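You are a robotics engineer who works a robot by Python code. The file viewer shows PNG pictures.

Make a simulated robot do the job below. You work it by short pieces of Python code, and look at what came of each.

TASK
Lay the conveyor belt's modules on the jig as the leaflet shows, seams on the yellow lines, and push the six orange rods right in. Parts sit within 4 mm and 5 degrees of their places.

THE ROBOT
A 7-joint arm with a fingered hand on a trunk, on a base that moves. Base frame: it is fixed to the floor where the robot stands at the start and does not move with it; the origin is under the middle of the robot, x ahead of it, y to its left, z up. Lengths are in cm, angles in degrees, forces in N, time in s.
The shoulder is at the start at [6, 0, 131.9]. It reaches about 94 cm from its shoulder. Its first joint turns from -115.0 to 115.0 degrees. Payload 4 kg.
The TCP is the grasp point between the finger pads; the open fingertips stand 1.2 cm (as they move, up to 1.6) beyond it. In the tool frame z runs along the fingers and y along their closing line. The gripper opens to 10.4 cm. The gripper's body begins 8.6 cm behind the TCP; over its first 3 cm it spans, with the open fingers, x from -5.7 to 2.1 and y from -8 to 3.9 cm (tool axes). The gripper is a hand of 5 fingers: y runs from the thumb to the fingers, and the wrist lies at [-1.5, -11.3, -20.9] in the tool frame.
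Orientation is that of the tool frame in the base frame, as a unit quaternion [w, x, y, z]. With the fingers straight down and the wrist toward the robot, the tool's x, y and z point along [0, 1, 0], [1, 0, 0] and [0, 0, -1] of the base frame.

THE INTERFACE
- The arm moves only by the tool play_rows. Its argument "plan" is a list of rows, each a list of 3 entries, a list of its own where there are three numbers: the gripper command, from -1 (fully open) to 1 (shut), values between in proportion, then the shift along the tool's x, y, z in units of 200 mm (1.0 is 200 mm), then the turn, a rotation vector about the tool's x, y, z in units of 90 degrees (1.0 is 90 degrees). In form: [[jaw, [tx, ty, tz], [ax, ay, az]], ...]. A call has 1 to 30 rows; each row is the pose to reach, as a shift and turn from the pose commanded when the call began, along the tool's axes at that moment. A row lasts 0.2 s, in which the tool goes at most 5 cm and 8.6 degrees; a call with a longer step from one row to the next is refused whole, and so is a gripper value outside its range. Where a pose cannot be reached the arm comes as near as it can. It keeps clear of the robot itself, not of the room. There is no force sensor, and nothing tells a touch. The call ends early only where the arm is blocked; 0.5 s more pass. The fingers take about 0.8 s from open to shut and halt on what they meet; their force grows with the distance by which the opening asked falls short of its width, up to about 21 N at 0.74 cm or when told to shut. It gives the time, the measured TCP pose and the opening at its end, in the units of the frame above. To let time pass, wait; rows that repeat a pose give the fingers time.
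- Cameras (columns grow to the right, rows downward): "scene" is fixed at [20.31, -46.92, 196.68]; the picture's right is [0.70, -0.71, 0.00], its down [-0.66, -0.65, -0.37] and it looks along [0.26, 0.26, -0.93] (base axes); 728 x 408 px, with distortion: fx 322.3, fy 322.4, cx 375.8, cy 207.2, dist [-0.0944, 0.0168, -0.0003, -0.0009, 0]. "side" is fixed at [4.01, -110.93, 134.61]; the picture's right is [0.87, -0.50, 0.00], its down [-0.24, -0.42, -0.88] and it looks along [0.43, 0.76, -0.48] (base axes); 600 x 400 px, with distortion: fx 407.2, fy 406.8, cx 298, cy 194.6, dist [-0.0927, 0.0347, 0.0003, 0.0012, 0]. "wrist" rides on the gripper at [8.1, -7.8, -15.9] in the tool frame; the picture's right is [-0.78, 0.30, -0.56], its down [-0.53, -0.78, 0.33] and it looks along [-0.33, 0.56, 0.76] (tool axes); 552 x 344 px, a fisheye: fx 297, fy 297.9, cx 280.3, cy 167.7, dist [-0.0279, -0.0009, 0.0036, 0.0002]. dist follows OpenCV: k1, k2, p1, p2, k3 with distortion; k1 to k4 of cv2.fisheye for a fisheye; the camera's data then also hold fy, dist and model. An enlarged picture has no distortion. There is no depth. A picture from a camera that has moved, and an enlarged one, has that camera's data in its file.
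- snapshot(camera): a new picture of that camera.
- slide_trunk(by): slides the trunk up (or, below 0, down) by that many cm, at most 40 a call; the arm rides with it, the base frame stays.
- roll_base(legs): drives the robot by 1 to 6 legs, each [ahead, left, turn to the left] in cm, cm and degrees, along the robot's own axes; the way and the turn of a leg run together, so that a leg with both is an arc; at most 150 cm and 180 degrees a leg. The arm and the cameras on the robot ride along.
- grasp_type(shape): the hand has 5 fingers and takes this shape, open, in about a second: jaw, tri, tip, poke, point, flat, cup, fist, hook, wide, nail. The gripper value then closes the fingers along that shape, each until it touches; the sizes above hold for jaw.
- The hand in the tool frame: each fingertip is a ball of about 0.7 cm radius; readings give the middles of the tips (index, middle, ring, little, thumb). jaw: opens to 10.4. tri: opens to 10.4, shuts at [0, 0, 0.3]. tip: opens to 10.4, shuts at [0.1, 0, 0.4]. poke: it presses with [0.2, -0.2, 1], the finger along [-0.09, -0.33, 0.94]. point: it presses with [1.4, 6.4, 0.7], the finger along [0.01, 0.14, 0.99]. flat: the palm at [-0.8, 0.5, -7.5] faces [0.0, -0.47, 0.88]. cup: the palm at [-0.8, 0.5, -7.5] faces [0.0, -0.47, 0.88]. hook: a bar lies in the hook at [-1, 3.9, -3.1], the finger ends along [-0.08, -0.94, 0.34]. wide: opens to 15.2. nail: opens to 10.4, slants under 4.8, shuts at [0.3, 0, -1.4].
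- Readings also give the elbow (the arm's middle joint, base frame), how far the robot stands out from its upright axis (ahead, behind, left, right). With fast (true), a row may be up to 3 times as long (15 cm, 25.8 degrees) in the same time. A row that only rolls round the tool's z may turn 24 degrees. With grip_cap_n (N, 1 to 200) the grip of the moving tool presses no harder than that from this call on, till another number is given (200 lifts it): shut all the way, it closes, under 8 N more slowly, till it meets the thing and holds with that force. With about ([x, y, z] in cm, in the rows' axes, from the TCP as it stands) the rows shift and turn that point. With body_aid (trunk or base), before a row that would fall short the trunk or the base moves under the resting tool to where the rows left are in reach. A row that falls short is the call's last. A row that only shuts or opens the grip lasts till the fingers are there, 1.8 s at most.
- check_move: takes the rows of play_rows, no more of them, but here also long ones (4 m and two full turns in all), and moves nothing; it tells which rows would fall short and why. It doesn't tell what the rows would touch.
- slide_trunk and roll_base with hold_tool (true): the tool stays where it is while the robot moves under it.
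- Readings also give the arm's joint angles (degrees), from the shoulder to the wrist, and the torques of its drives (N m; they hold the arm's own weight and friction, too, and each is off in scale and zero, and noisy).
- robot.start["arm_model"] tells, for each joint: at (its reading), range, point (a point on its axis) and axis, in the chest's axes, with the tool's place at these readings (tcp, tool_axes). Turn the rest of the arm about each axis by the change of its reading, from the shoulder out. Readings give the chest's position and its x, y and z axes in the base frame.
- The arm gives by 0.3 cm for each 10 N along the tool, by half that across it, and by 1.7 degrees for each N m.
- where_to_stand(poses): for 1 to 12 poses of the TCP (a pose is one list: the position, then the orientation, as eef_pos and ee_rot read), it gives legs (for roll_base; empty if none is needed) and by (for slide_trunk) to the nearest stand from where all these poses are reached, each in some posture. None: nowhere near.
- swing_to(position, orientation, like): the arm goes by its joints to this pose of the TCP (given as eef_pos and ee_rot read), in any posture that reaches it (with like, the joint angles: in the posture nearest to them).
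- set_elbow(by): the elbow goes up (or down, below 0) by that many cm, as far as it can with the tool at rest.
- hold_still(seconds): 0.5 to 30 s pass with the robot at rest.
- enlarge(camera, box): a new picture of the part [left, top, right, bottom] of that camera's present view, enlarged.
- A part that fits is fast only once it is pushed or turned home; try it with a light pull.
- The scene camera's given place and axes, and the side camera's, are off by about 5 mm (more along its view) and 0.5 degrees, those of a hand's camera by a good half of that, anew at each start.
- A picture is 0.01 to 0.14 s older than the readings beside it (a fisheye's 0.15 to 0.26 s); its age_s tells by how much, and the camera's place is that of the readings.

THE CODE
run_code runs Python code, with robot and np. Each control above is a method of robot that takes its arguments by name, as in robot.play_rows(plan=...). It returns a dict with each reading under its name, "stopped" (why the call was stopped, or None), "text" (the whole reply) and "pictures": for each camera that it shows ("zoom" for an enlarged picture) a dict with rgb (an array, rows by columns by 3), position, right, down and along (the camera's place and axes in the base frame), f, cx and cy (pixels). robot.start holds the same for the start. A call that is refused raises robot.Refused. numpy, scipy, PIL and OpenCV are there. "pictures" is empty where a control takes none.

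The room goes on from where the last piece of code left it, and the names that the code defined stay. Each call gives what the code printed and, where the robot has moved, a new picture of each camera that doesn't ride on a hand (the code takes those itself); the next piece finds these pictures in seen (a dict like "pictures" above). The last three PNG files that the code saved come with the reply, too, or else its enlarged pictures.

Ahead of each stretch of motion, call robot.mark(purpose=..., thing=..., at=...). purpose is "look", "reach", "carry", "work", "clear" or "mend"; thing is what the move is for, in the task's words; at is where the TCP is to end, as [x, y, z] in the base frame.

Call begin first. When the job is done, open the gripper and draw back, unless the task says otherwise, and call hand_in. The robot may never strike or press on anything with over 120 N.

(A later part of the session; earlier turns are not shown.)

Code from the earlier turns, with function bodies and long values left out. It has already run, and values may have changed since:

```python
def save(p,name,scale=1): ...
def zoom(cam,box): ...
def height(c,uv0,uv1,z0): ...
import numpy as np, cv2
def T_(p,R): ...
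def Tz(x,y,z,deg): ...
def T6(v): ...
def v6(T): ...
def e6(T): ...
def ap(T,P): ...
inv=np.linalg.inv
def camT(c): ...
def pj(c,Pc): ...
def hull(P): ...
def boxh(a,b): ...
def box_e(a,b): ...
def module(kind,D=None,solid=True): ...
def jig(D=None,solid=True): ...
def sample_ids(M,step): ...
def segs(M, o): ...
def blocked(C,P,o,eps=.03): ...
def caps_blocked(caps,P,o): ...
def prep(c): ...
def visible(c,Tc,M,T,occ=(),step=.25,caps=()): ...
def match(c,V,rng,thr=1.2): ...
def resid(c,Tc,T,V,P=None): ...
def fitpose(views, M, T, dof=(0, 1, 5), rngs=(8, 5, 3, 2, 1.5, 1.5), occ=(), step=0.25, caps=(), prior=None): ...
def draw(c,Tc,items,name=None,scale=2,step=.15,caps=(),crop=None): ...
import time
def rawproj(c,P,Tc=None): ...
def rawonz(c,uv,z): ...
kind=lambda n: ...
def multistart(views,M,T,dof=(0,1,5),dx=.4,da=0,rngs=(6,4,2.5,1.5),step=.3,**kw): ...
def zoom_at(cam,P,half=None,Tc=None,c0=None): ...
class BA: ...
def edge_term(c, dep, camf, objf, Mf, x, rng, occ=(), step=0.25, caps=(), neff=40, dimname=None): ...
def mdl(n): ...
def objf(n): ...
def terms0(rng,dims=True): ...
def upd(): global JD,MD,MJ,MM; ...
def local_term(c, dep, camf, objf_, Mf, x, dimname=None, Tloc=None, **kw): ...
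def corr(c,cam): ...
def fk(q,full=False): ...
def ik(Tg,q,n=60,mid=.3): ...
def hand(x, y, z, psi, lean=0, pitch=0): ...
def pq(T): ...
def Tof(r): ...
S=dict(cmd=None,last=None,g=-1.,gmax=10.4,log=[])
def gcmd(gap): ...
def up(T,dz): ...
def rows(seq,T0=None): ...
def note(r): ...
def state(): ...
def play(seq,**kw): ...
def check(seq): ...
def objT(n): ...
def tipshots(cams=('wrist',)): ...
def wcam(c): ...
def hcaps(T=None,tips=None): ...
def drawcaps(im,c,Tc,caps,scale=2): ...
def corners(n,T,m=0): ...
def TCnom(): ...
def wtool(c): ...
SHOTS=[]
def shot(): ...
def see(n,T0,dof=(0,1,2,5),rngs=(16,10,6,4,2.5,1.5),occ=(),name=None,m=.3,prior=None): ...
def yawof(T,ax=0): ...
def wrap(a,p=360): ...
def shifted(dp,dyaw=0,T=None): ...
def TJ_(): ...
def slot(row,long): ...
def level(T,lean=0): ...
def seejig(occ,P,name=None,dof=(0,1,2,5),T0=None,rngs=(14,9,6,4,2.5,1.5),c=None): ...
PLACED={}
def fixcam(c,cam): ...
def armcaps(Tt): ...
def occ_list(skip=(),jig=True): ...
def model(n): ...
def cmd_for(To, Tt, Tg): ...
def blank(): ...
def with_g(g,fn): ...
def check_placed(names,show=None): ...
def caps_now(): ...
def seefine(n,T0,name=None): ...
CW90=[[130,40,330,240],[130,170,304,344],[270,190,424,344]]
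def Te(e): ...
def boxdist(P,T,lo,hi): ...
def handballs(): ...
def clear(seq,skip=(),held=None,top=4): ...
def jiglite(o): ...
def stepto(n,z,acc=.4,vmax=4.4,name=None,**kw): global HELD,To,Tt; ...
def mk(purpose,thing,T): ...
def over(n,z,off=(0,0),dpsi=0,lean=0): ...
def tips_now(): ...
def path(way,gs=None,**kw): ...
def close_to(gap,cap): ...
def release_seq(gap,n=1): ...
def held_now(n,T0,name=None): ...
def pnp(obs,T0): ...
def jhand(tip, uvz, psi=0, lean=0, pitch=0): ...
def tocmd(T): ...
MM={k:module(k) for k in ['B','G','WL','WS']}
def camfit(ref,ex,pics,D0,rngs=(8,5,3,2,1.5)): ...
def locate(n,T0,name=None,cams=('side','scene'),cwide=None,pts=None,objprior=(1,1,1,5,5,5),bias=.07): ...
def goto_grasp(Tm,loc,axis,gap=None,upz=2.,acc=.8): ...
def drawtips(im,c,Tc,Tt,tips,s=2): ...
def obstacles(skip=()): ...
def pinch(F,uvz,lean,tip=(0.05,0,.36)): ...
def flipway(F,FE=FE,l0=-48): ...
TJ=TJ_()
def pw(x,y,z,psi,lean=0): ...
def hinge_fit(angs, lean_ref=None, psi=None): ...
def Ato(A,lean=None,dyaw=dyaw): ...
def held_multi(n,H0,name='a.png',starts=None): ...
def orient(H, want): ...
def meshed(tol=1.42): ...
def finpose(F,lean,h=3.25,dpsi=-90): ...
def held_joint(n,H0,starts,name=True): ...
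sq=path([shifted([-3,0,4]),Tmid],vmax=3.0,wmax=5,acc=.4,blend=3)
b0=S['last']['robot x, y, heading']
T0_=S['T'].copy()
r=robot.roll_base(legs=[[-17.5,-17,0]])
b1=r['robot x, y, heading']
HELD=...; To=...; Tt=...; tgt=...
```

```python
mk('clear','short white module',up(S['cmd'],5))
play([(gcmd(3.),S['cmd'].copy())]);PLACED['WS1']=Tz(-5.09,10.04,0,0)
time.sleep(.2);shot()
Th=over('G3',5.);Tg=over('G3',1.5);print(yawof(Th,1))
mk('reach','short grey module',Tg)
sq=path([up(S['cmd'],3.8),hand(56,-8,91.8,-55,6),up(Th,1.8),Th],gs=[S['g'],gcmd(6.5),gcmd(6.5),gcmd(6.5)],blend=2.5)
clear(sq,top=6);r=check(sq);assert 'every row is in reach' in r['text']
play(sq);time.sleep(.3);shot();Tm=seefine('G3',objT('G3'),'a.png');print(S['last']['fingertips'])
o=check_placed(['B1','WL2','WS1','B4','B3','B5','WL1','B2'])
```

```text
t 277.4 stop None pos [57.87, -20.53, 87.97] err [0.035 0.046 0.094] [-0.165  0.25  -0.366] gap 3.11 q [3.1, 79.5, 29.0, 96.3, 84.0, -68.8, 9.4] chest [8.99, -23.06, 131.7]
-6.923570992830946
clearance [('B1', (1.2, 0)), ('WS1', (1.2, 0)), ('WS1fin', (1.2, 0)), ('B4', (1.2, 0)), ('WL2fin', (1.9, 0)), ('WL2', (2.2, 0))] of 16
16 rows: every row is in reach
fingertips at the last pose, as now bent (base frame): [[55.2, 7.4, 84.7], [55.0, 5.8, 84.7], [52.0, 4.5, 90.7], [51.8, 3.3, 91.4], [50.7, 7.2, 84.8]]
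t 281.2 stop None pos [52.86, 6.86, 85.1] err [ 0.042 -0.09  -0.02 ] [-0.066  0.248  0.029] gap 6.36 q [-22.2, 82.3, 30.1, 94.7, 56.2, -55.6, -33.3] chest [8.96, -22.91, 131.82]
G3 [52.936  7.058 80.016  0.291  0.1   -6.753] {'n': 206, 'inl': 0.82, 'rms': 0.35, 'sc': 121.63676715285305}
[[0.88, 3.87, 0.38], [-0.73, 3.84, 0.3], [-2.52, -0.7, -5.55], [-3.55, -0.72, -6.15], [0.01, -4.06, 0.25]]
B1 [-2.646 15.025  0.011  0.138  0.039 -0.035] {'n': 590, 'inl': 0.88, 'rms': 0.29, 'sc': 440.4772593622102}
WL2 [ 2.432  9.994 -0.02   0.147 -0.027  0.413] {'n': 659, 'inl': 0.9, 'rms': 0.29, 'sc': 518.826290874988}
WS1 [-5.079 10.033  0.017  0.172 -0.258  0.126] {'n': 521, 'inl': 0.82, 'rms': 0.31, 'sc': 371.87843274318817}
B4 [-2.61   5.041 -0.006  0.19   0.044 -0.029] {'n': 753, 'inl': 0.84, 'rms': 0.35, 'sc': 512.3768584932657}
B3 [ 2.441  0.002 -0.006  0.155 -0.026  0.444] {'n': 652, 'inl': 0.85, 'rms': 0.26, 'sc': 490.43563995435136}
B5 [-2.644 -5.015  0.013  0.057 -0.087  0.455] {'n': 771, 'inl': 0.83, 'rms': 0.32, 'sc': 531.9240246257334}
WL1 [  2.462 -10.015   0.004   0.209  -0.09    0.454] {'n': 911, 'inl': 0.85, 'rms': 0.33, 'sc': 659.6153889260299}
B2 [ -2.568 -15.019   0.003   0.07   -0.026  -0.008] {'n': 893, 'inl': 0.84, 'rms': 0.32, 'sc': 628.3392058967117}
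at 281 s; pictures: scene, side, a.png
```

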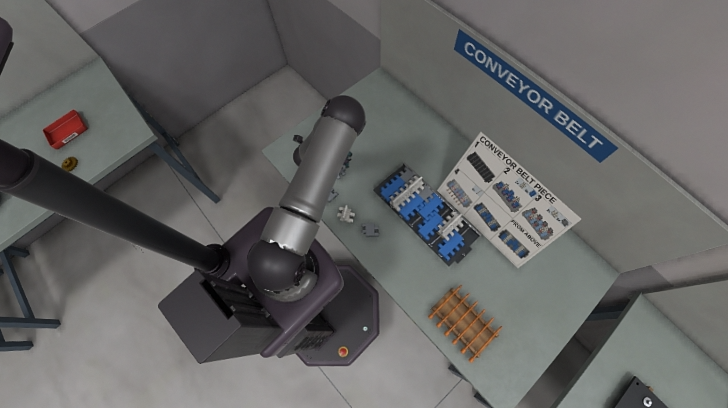

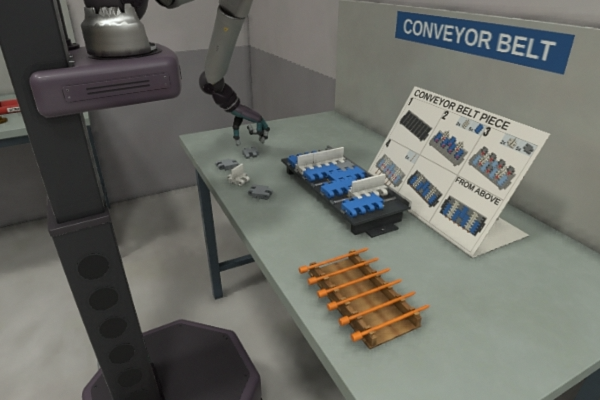

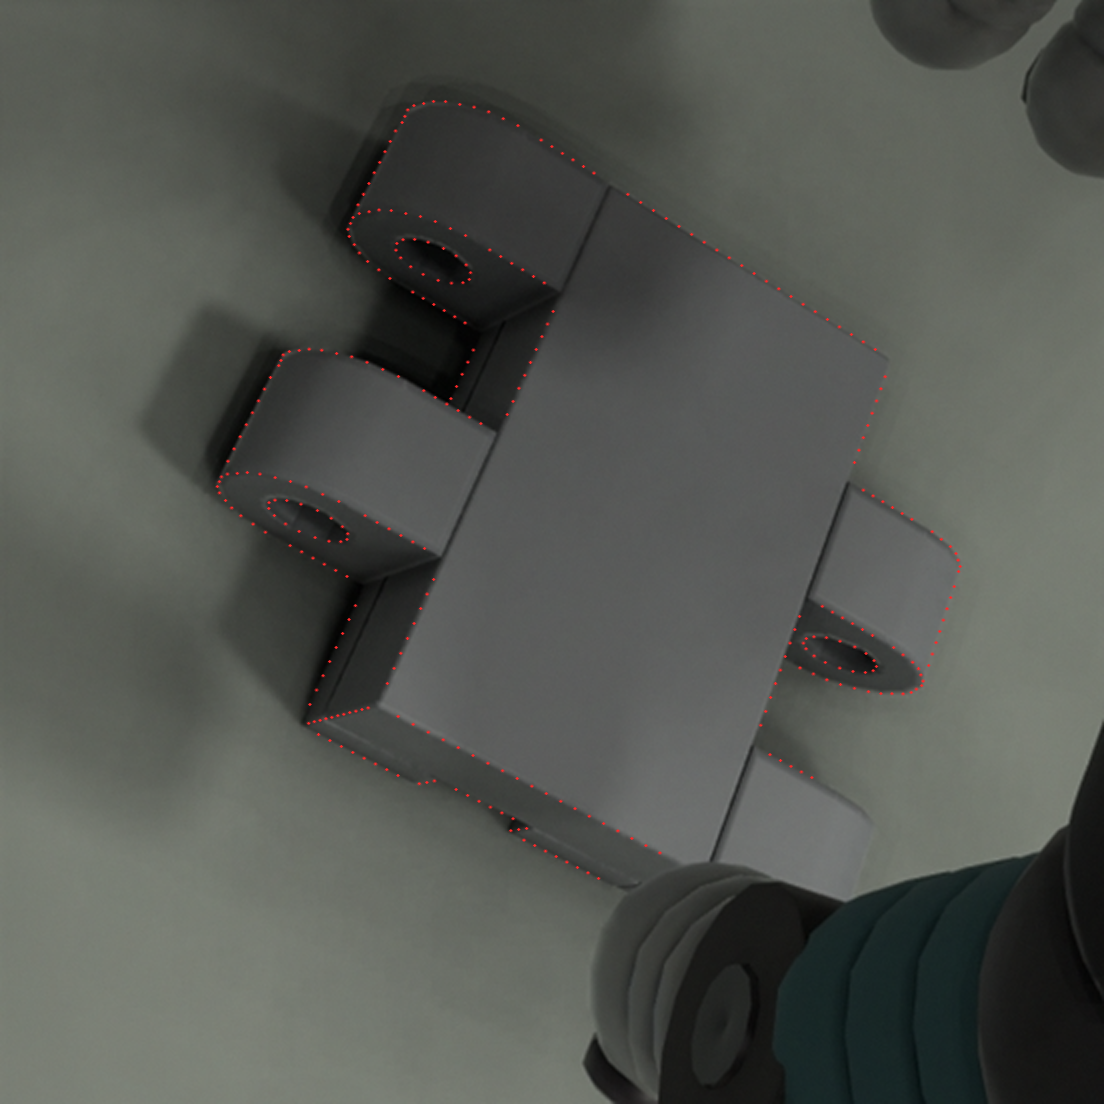

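```python
for n,T in o.items(): PLACED[n]=Tz(T[0,3],T[1,3],0,yawof(T))
def pick_grey(n,Tm,dest):
    global HELD
    goto_grasp(Tm,[0,0,1.55],1);close_to(0,8);H0=held_now(n,Tm)
    mk('carry','short grey module',up(dest,2.8))
    play(path([up(S['cmd'],1.5)],acc=.3,vmax=1.));time.sleep(.3);shot();HELD=orient(held_multi(n,H0),-3)
    e=e6(HELD);assert e[2]<1.68 and abs(abs(e[3])-180)<4 and abs(e[4])<4,'poor hold'
tgt=TJ@Tz(-5.12,0,0,0);pick_grey('G3',Tm,tgt)
Tend=up(tgt,2.0)@inv(HELD);P=Tend[:3,3]
sq=path([hand(53.3,3,88.5,-6),hand(55.5,-15,92.6,-4.5),hand(P[0]-.3,P[1]+2.5,92.4,-3.4),up(Tend,1.),Tend],vmax=2.3,wmax=4.5,acc=.35,blend=2.5);clear(sq,skip=['G3'],held=('G3',HELD),top=8);r=check(sq)
play(sq);time.sleep(.3);shot();HELD=held_multi('G3',HELD,None);To,Tt=locate('G3',S['Tw']@HELD,name='a.png')
```

```text
step [-0.021  0.156 -3.579] 0.11841033170001936
t 282.8 stop None pos [52.93, 7.12, 81.57] err [0.133 0.013 0.029] [-0.076  0.086 -0.09 ] gap 6.36 q [-23.6, 87.5, 28.6, 89.9, 54.1, -54.7, -32.0] chest [8.96, -22.9, 131.82]
t 284.4 stop None pos [52.94, 7.09, 81.57] err [ 0.143 -0.017  0.029] [-0.066  0.248 -0.09 ] gap 4.41 q [-23.6, 87.5, 28.6, 89.9, 54.1, -54.7, -31.9] chest [8.96, -22.9, 131.82]
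[[0.83, 2.96, 0.4], [-0.9, 2.95, 0.39], [-2.56, -0.77, -6.15], [-3.64, -0.83, -6.69], [-0.03, -3.02, 0.31]]
{'n': 145, 'inl': 0.83, 'rms': 0.29, 'sc': 98.37801443892756} in tool [   0.005    0.005    1.532 -179.698    0.061   89.878]
t 285.7 stop None pos [52.88, 7.11, 83.02] err [ 0.083  0.003 -0.021] [-0.076  0.086 -0.09 ] gap 4.38 q [-23.2, 85.3, 29.0, 91.8, 55.0, -55.0, -32.4] chest [8.96, -22.9, 131.82]
{'n': 146, 'inl': 0.86, 'rms': 0.29, 'sc': 100.26951136363655} in tool [   0.046   -0.035    1.526 -178.34     0.528   90.136]
clearance [('B4', (0.4, 25)), ('B5', (0.4, 25)), ('B3', (0.5, 25)), ('table', (1.4, 0)), ('WS1fin', (1.8, 15)), ('deck', (2.0, 25)), ('WL2fin', (2.4, 18)), ('B1', (3.6, 11))] of 26
26 rows: every row is in reach
fingertips at the last pose, as now bent (base frame): [[60.5, -29.8, 87.7], [60.4, -31.6, 87.7], [57.1, -32.8, 94.8], [56.9, -34.0, 95.3], [54.5, -30.4, 87.9]]
t 292.1 stop None pos [57.64, -30.62, 88.15] err [ 0.158 -0.086  0.036] [0.107 0.149 0.073] gap 4.33 q [28.3, 70.4, 14.3, 111.6, 0.9, -35.8, -25.6] chest [9.07, -23.18, 131.61]
{'n': 140, 'inl': 0.86, 'rms': 0.28, 'sc': 103.09650067202294} in tool [ -0.006  -0.022   1.525 179.963   0.032  90.237]
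 wrist [-4.931 -0.242  2.038 -1.624  0.538 -0.166] 0.86 cam [ 0.029 -0.054  0.13   0.047 -0.158  0.03 ] 0.82 
 fixed [-4.931 -0.171  2.1   -1.416  0.429 -0.236] 199 0.85 [('held', 161, 0.86), ('side', 202, 0.84)]
  G3 in jig [-4.945 -0.219  2.083 -1.553  0.515 -0.144] | in tool [ -0.015  -0.009   1.543 179.989   0.066  90.246] | tool-cmd [ 0.14  -0.17   0.099] tips [[0.77, 2.92, 0.39], [-0.9, 2.95, 0.39], [-2.5, -0.4, -6.6], [-3.68, -0.67, -6.99], [-0.03, -3.02, 0.31]]
at 292 s; pictures: scene, side, a.png
```

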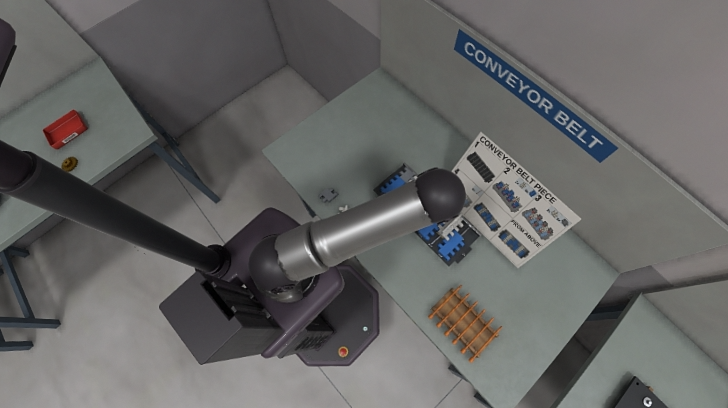

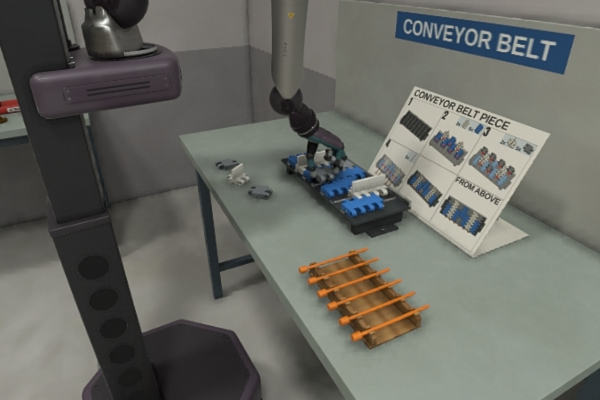

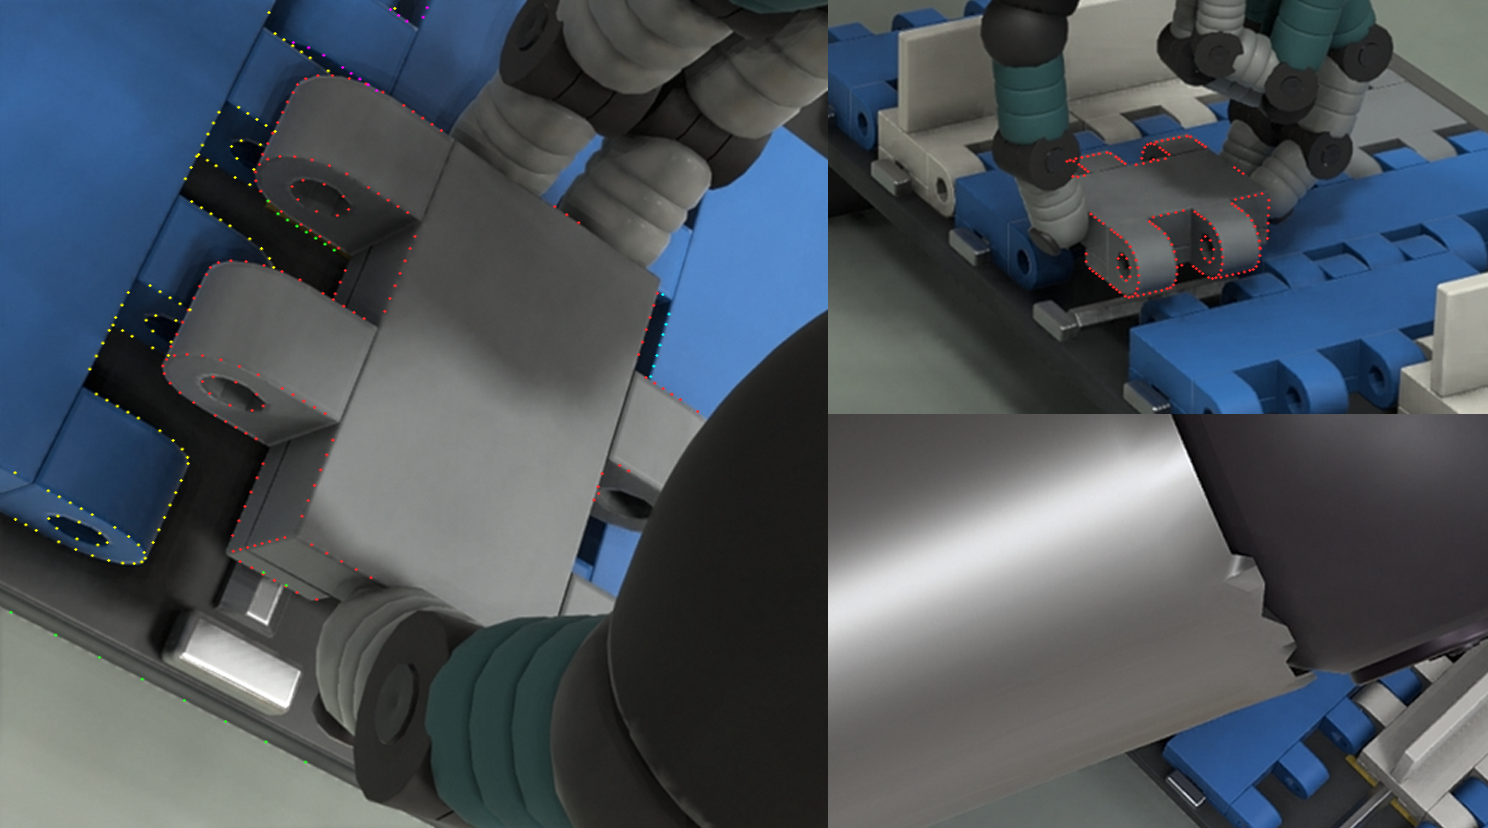

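```python
tgt=TJ@Tz(-5.125,0,0,0)
stepto('G3',1.68,acc=.2,vmax=.6,name='a.png')
```

```text
t 293.4 stop None pos [57.45, -30.44, 87.77] err [ 0.15  -0.093  0.059] [-0.129  0.233 -0.305] gap 4.33 q [29.7, 71.7, 15.0, 111.4, -1.2, -36.5, -24.9] chest [9.07, -23.18, 131.61]
 wrist [-5.035 -0.01   1.666 -0.421  0.166 -0.079] 0.86 cam [-0.051 -0.     0.168  0.047  0.12  -0.01 ] 0.81 
 fixed [-5.064  0.072  1.636 -0.234 -0.153 -0.244] 199 0.89 [('held', 161, 0.85), ('side', 201, 0.87)]
  G3 in jig [-5.076  0.008  1.665 -0.32   0.112 -0.061] | in tool [  -0.021   -0.026    1.604 -179.869    0.104   90.148] | tool-cmd [ 0.212 -0.146  0.145] tips [[0.77, 2.92, 0.39], [-0.9, 2.95, 0.39], [-2.5, -0.4, -6.6], [-3.68, -0.67, -6.99], [-0.03, -3.02, 0.31]]
at 293 s; pictures: scene, side, a.png
```

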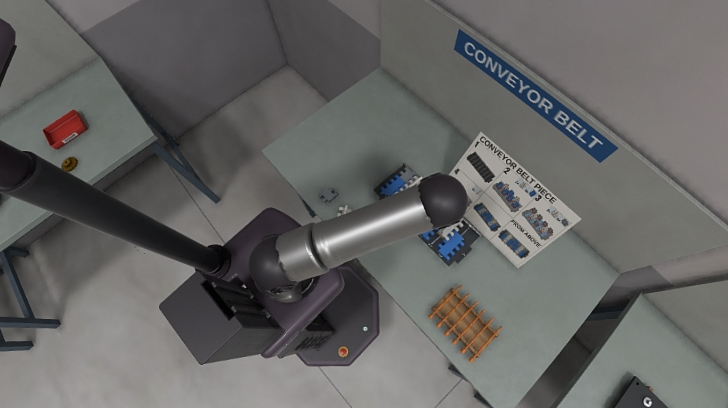

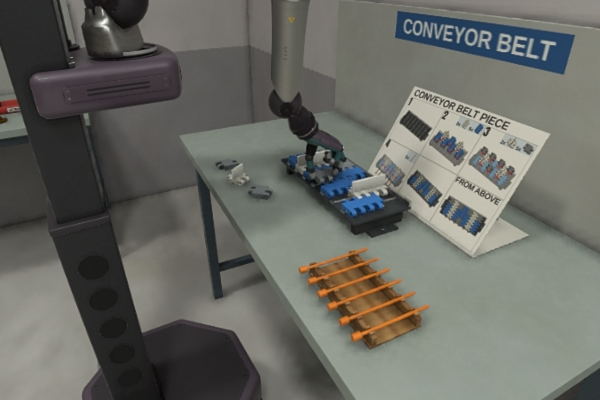

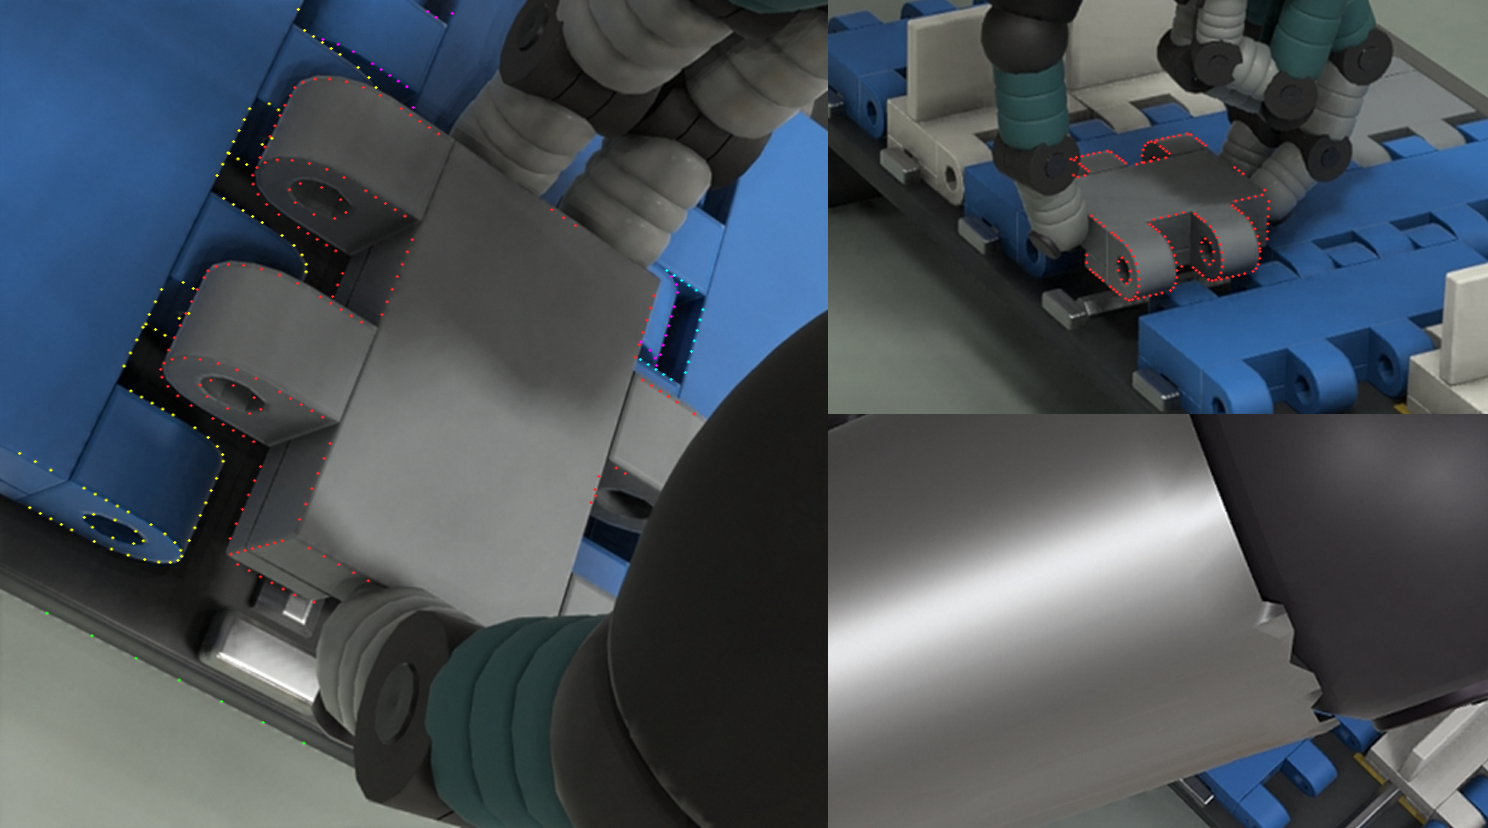

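```python
HELD=inv(Tt)@To;tgt=TJ@Tz(-5.125,0,0,0)
play(path([cmd_for(To,Tt,up(tgt,1.62)),cmd_for(To,Tt,up(tgt,1.22))],acc=.12,vmax=.3,wmax=1.5,blend=.05))
time.sleep(.3);shot();To,Tt=locate('G3',S['Tw']@HELD,name='a.png');print(S['last']['joint torques'])
if meshed(1.4):
    du=-5.04-e6(inv(TJ)@To)[0];T1=shifted(TJ[:3,:3]@np.array([max(du,0),0,0]))
    if du>.03: play(path([T1],acc=.12))
    mk('clear','short grey module',up(S['cmd'],5))
    play([(gcmd(6.0),S['cmd'].copy())]);time.sleep(.3);shot();PLACED['G3']=Tz(-5.07,0,0,0)
    z=zoom('wrist',[170,130,330,290]);save(z,'b.png',1.5);o=check_placed(['G3','B5','B3'])
```

```text
t 294.6 stop None pos [57.42, -30.48, 87.34] err [ 0.171 -0.122  0.074] [-0.126  0.03  -0.204] gap 4.33 q [30.2, 72.5, 15.2, 111.0, -2.2, -37.0, -24.6] chest [9.07, -23.18, 131.61]
 wrist [-5.177  0.023  1.257  0.201 -0.409 -0.07 ] 0.81 cam [-0.042 -0.063  0.045  0.128 -0.067 -0.08 ] 0.81 
 fixed [-5.11   0.061  1.275  0.332 -0.447 -0.234] 195 0.9 [('held', 159, 0.81), ('side', 196, 0.89)]
  G3 in jig [-5.156  0.022  1.281  0.207 -0.41  -0.074] | in tool [  -0.037    0.033    1.572 -179.885    0.144   90.145] | tool-cmd [ 0.111 -0.112  0.175] tips [[0.77, 2.92, 0.39], [-0.9, 2.95, 0.39], [-2.5, -0.4, -6.6], [-3.68, -0.67, -6.99], [-0.03, -3.02, 0.31]]
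[-0.73, -18.33, 2.22, -1.07, 0.07, -0.75, -0.24]
meshed True
t 295.5 stop None pos [57.49, -30.32, 87.4] err [0.125 0.045 0.134] [-0.126  0.03  -0.204] gap 4.33 q [30.2, 72.5, 15.2, 110.9, -2.1, -36.9, -24.6] chest [9.06, -23.18, 131.61]
t 296.9 stop None pos [57.45, -30.32, 87.37] err [0.085 0.045 0.104] [-0.126  0.03  -0.204] gap 6.19 q [30.2, 72.6, 15.2, 110.9, -2.1, -37.0, -24.6] chest [9.05, -23.18, 131.61]
G3 [-5.123 -0.055  0.078  0.132 -0.261  1.007] {'n': 162, 'inl': 0.48, 'rms': 0.39, 'sc': 51.556516097754624}
B5 [-2.604 -5.004  0.005  0.078 -0.061  0.128] {'n': 319, 'inl': 0.82, 'rms': 0.31, 'sc': 216.42656888580973}
B3 [ 2.518  0.087 -0.06   0.369  0.044  0.603] {'n': 208, 'inl': 0.93, 'rms': 0.26, 'sc': 169.45299213203026}
at 297 s; pictures: scene, side, a.png, b.png
```

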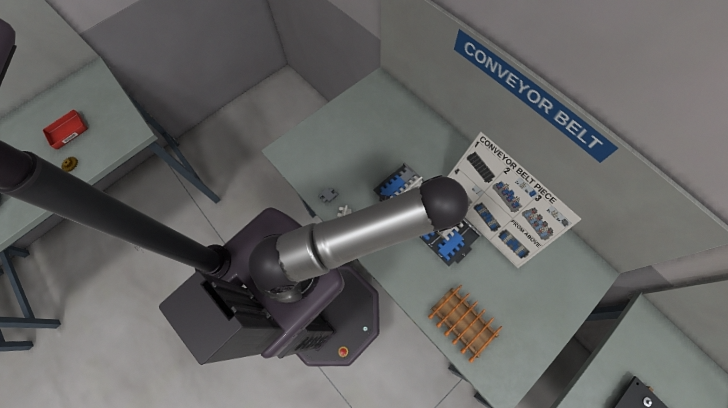

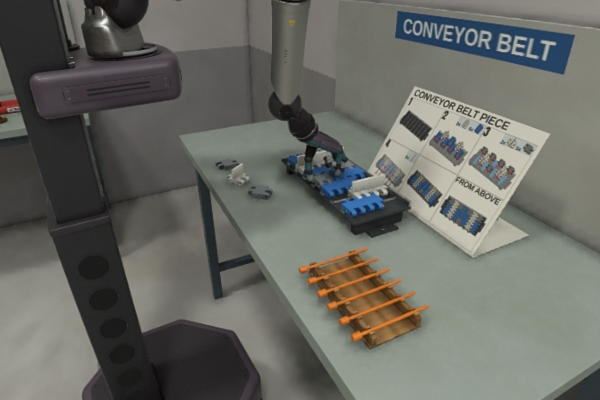

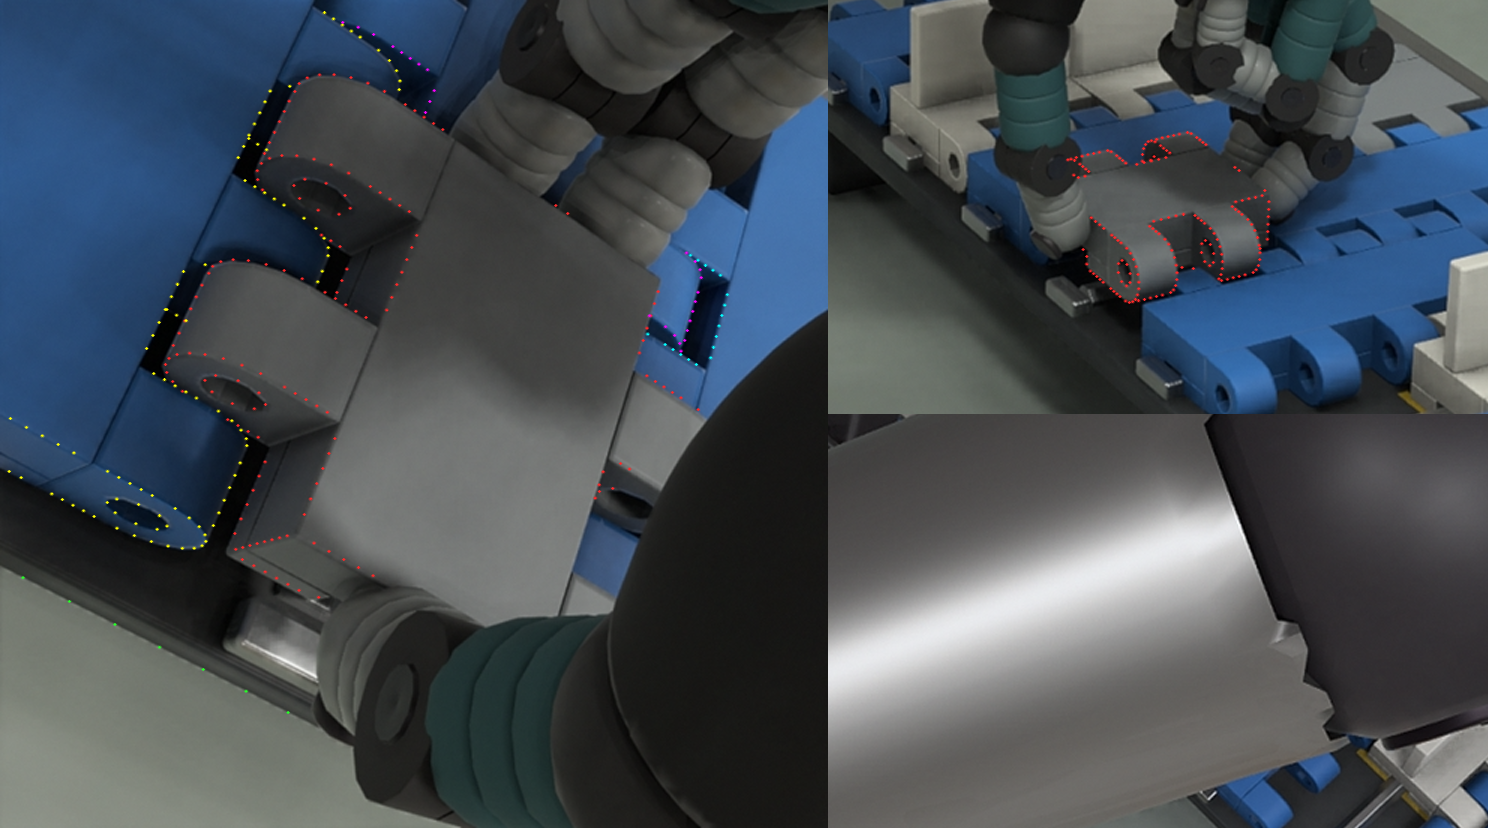

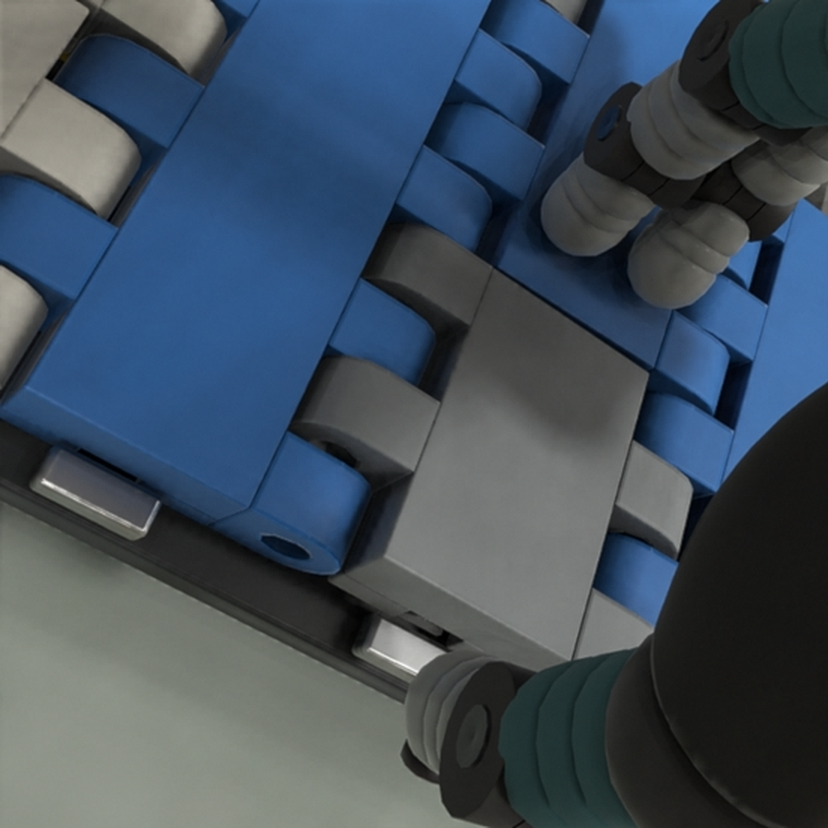

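```python
z=zoom_at('side',ap(TJ,[[-6,0,1]]));save(z,'b.png',2)
w=S['w'];T0=TJ@Tz(-5.1,0,0,0);c=zoom_at('wrist',corners('G3',T0,.5),Tc=wcam(w),c0=w);D=Tt@inv(SHOTS[-2]['w'] and wtool(SHOTS[-2]['w']))
best=None;oc=occ_list(['G3'])
for pit in(0,3,5,-3):
    T,i=fitpose([(c,D@wcam(c)),(z,fixcam(z,'side'))],MM['G'],TJ@Te([-5.12,0,abs(pit)*.043,0,pit,0]),dof=range(6),rngs=(10,6,4,2.5,1.5),caps=caps_now(),occ=oc);print(pit,e6(inv(TJ)@T),i)
    if best is None or i['sc']>best[1]['sc']:best=(T,i)
draw(c,D@wcam(c),[(MM['G'],best[0])]+[(model(k),TJ@PLACED[k]) for k in('B4','B3','B5')],'a.png',2,caps=caps_now())
```

```text
0 [-5.248  0.027  0.305 -0.203  5.8   -0.432] {'n': 251, 'inl': 0.66, 'rms': 0.35, 'sc': 138.65486382497576}
3 [-5.247  0.026  0.303 -0.2    5.863 -0.443] {'n': 251, 'inl': 0.68, 'rms': 0.36, 'sc': 139.7506451281452}
5 [-5.246  0.026  0.303 -0.206  5.861 -0.444] {'n': 251, 'inl': 0.66, 'rms': 0.34, 'sc': 139.56399986204354}
-3 [-5.247  0.026  0.305 -0.218  5.734 -0.424] {'n': 251, 'inl': 0.64, 'rms': 0.33, 'sc': 138.727587399135}
at 297 s; pictures: b.png, a.png
```

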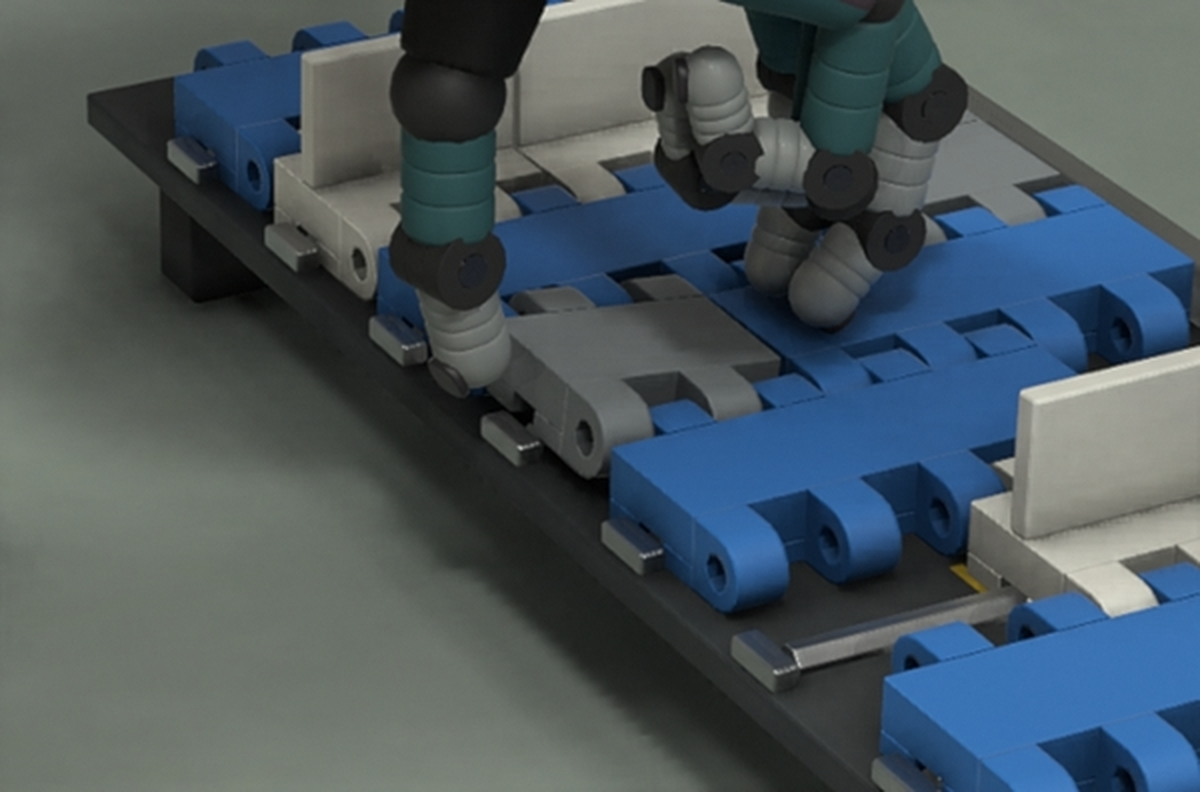

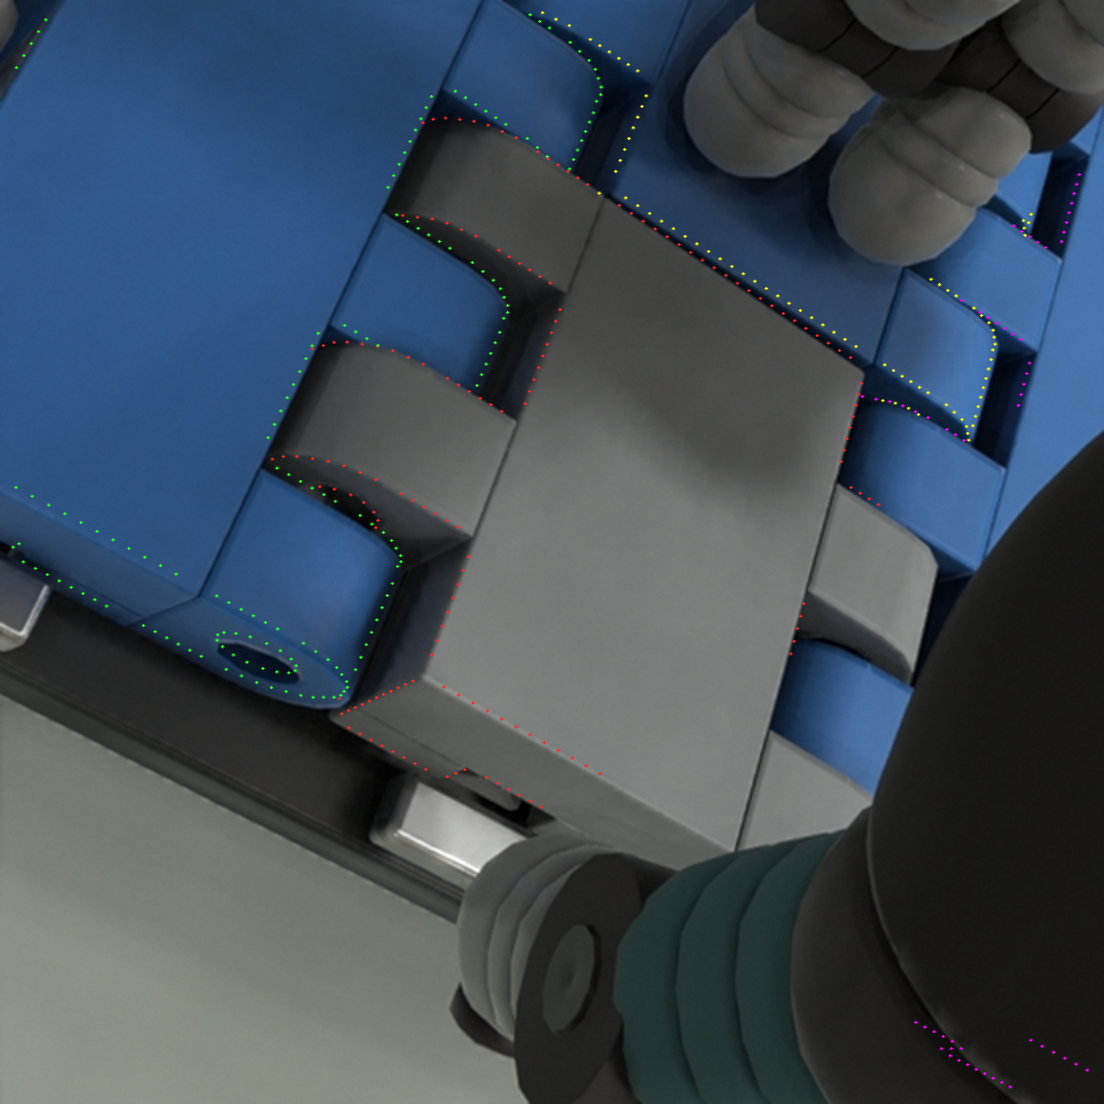

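```python
tp=np.array(S['last']['fingertips']);Tt=D@S['Tw'];print(ap(inv(TJ)@Tt,tp[[0,1,4]]),e6(inv(TJ)@Tt))
th=tp[4]
def thumb_at(u,z,pitch): return tocmd(jhand(th,[u,0.0,z],0,0,pitch))
for p in(-4,4): print(p,ap(inv(TJ)@jhand(th,[-8,0,2.4],0,0,p),tp[[0,1,4]]))
```

```text
[[-1.499  0.859  2.438]
 [-1.397 -0.901  2.426]
 [-8.938 -0.01   2.498]] [ -5.16    0.064   2.828 179.706  -0.082  90.068]
-4 [[-0.571  0.86   2.819]
 [-0.471 -0.9    2.816]
 [-8.     0.     2.4  ]]
4 [[-0.585  0.86   1.781]
 [-0.486 -0.9    1.764]
 [-8.     0.     2.4  ]]
at 297 s; pictures: none, as the robot has not moved
```

```python
Tp=thumb_at(-7.98,2.40,-1.5);mk('work','short grey module',Tp)
play(path([thumb_at(-8.4,2.42,-1.5),Tp],acc=.15,vmax=.3,wmax=1.5,blend=.1));print(S['last']['joint torques'])
time.sleep(.3);shot()
z=zoom_at('side',ap(TJ,[[-6,0,1]]));save(z,'b.png',2);c=zoom('wrist',[170,130,330,290]);save(c,'a.png',1.5)
for pit in(0,5):
    T,i=fitpose([(z,fixcam(z,'side'))],MM['G'],TJ@Te([-5.1,0,abs(pit)*.043,0,pit,0]),dof=(0,2,3,4,5),rngs=(10,6,4,2.5,1.5),caps=caps_now(),occ=occ_list(['G3']));print(pit,e6(inv(TJ)@T),i)
```

```text
t 298.4 stop None pos [58.43, -30.39, 87.32] err [0.116 0.021 0.077] [-0.091  0.017 -0.135] gap 6.19 q [30.1, 73.0, 15.5, 109.8, -2.5, -37.2, -24.4] chest [9.06, -23.18, 131.61]
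[-0.57, -19.49, 2.35, -1.21, 0.12, -0.74, -0.23]
0 [-5.013  0.     0.027  0.471  0.241 -0.008] {'n': 114, 'inl': 0.83, 'rms': 0.3, 'sc': 81.91747498017457}
5 [-5.013 -0.     0.027  0.467  0.243 -0.012] {'n': 114, 'inl': 0.82, 'rms': 0.29, 'sc': 81.61207791451834}
at 298 s; pictures: scene, side, b.png, a.png
```

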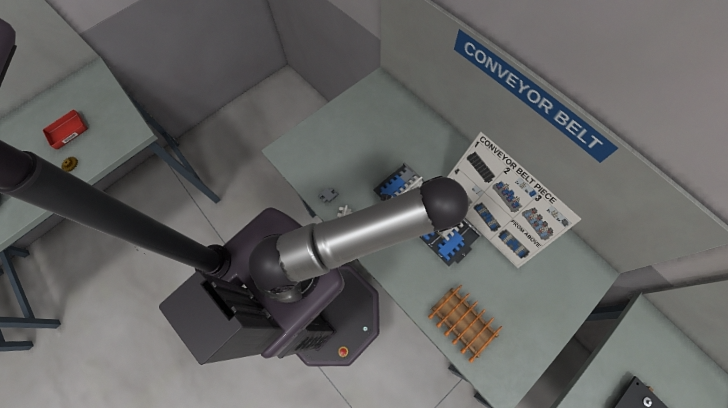

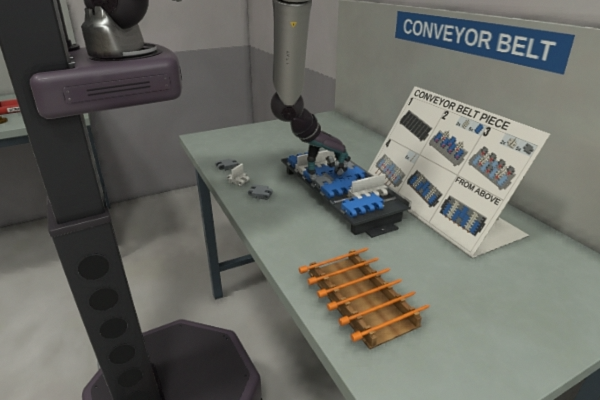

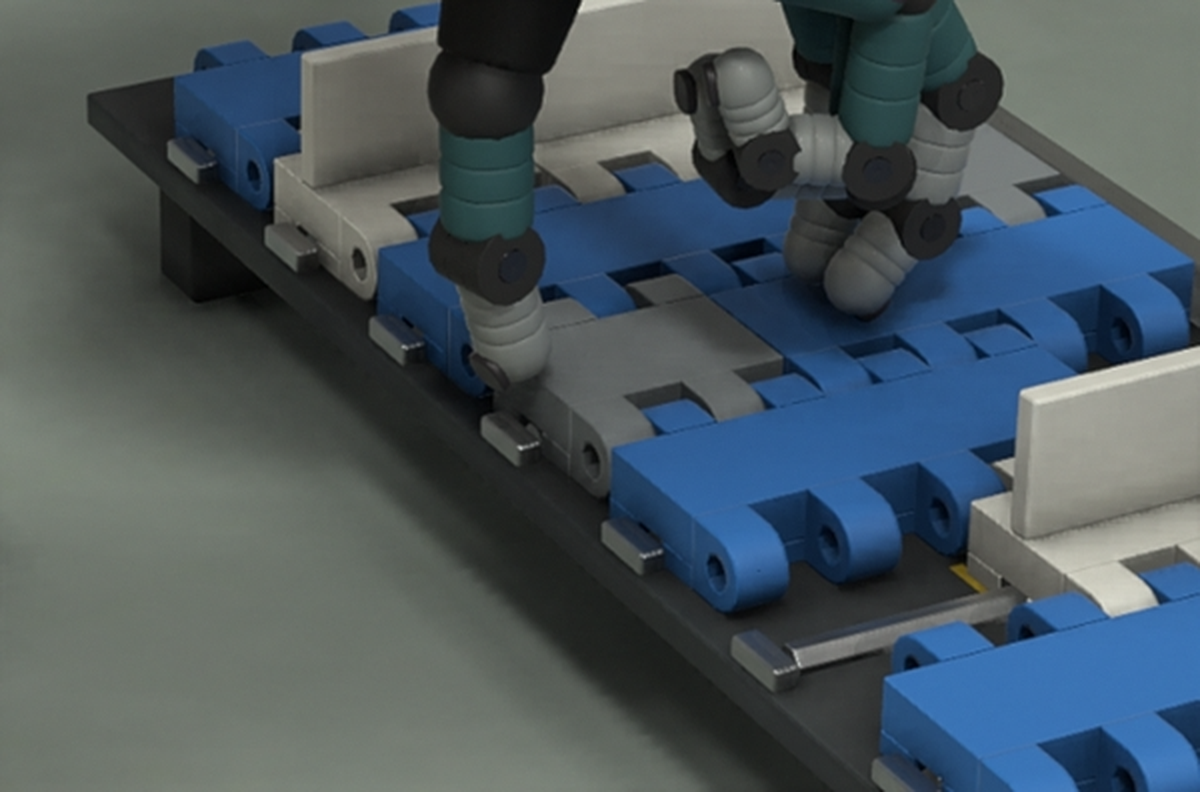

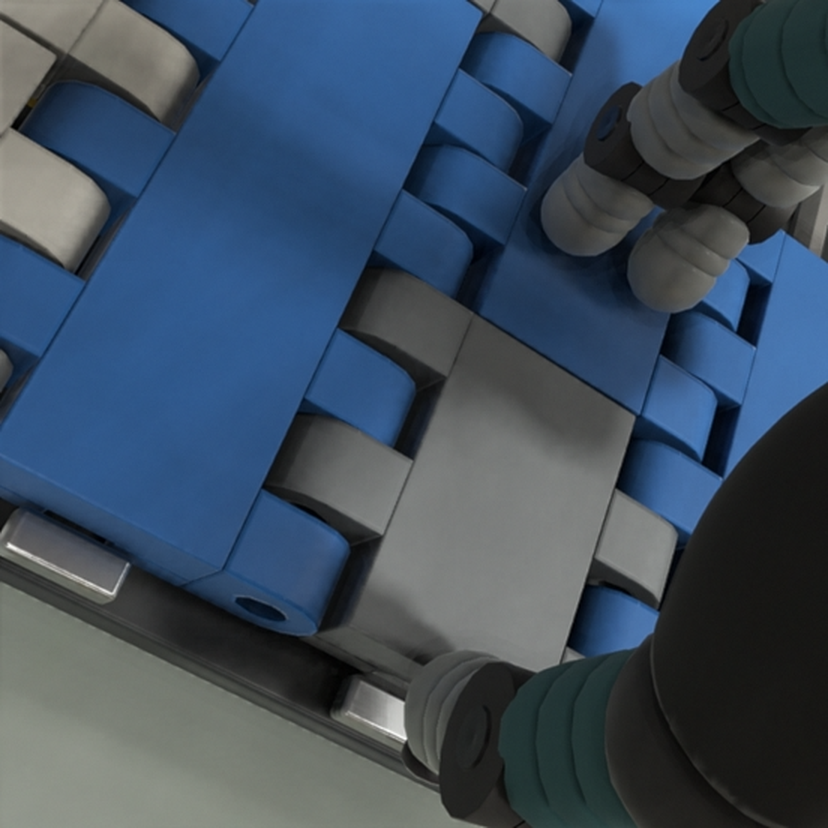

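```python
PLACED['G3']=Tz(-5.01,0,0,0)
Th=over('G4',5.,dpsi=180);Tg=over('G4',1.5,dpsi=180);print(yawof(Th,1))
mk('reach','short grey module',Tg)
sq=path([shifted([-1.5,.3,3.]),hand(49,-20,91.5,-30),hand(43.5,-2,89.5,-82),up(Th,1.2),Th],gs=[gcmd(6.5)]*5,blend=2.5)
clear(sq,top=7);clear([(0,Tg)],top=3);r=check(sq+[(0,Tg)]);assert 'every row is in reach' in r['text']
play(sq);time.sleep(.3);shot();Tm=seefine('G4',objT('G4'),'a.png');print(S['last']['fingertips'])
o=check_placed(['B4','G1','G3','B3','B5','WL1','B2'])
```

```text
-90.94680189953033
clearance [('B3', (0.6, 0)), ('B4', (0.8, 0)), ('G3', (0.8, 0)), ('B5', (1.0, 0)), ('deck', (2.1, 0)), ('WS1fin', (2.5, 4)), ('G4', (2.5, 15))] of 16
clearance [('table', (0.4, 0)), ('G4', (0.5, 0)), ('WS2', (2.1, 0))] of 1
17 rows: every row is in reach
fingertips at the last pose, as now bent (base frame): [[43.4, -2.0, 81.3], [41.7, -2.0, 81.3], [40.2, 2.5, 87.2], [39.1, 2.7, 87.9], [42.7, 5.5, 81.4]]
t 302.8 stop None pos [42.65, 1.9, 85.06] err [ 0.125  0.155 -0.06 ] [0.    0.    0.259] gap 6.59 q [-16.1, 96.6, 51.8, 84.9, 94.8, -87.5, 12.3] chest [8.89, -22.96, 132.14]
G4 [42.516  1.886 79.939  0.019 -0.232 89.02 ] {'n': 193, 'inl': 0.83, 'rms': 0.34, 'sc': 124.43377514132396}
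[[0.81, 3.87, 0.36], [-0.92, 3.94, 0.39], [-2.48, -0.67, -5.46], [-3.62, -0.9, -6.16], [-0.04, -4.03, 0.27]]
B4 [-2.598  5.033 -0.002  0.214  0.073  0.18 ] {'n': 614, 'inl': 0.86, 'rms': 0.35, 'sc': 433.3599021490933}
G1 [4.849 4.945 0.009 0.152 0.183 0.198] {'n': 271, 'inl': 0.91, 'rms': 0.25, 'sc': 223.61992368893593}
G3 [-5.002  0.035  0.007  0.272 -0.096  0.088] {'n': 410, 'inl': 0.79, 'rms': 0.3, 'sc': 278.84634163313893}
B3 [ 2.442  0.001 -0.002  0.164  0.067  0.459] {'n': 610, 'inl': 0.86, 'rms': 0.28, 'sc': 455.60886711863367}
B5 [-2.619 -5.016  0.014  0.111 -0.031  0.179] {'n': 715, 'inl': 0.82, 'rms': 0.32, 'sc': 488.48739968658595}
WL1 [  2.462 -10.014   0.003   0.218  -0.089   0.458] {'n': 911, 'inl': 0.85, 'rms': 0.32, 'sc': 662.356606402177}
B2 [ -2.569 -15.02    0.004   0.064  -0.026  -0.01 ] {'n': 893, 'inl': 0.84, 'rms': 0.32, 'sc': 629.0696787832208}
at 303 s; pictures: scene, side, a.png
```

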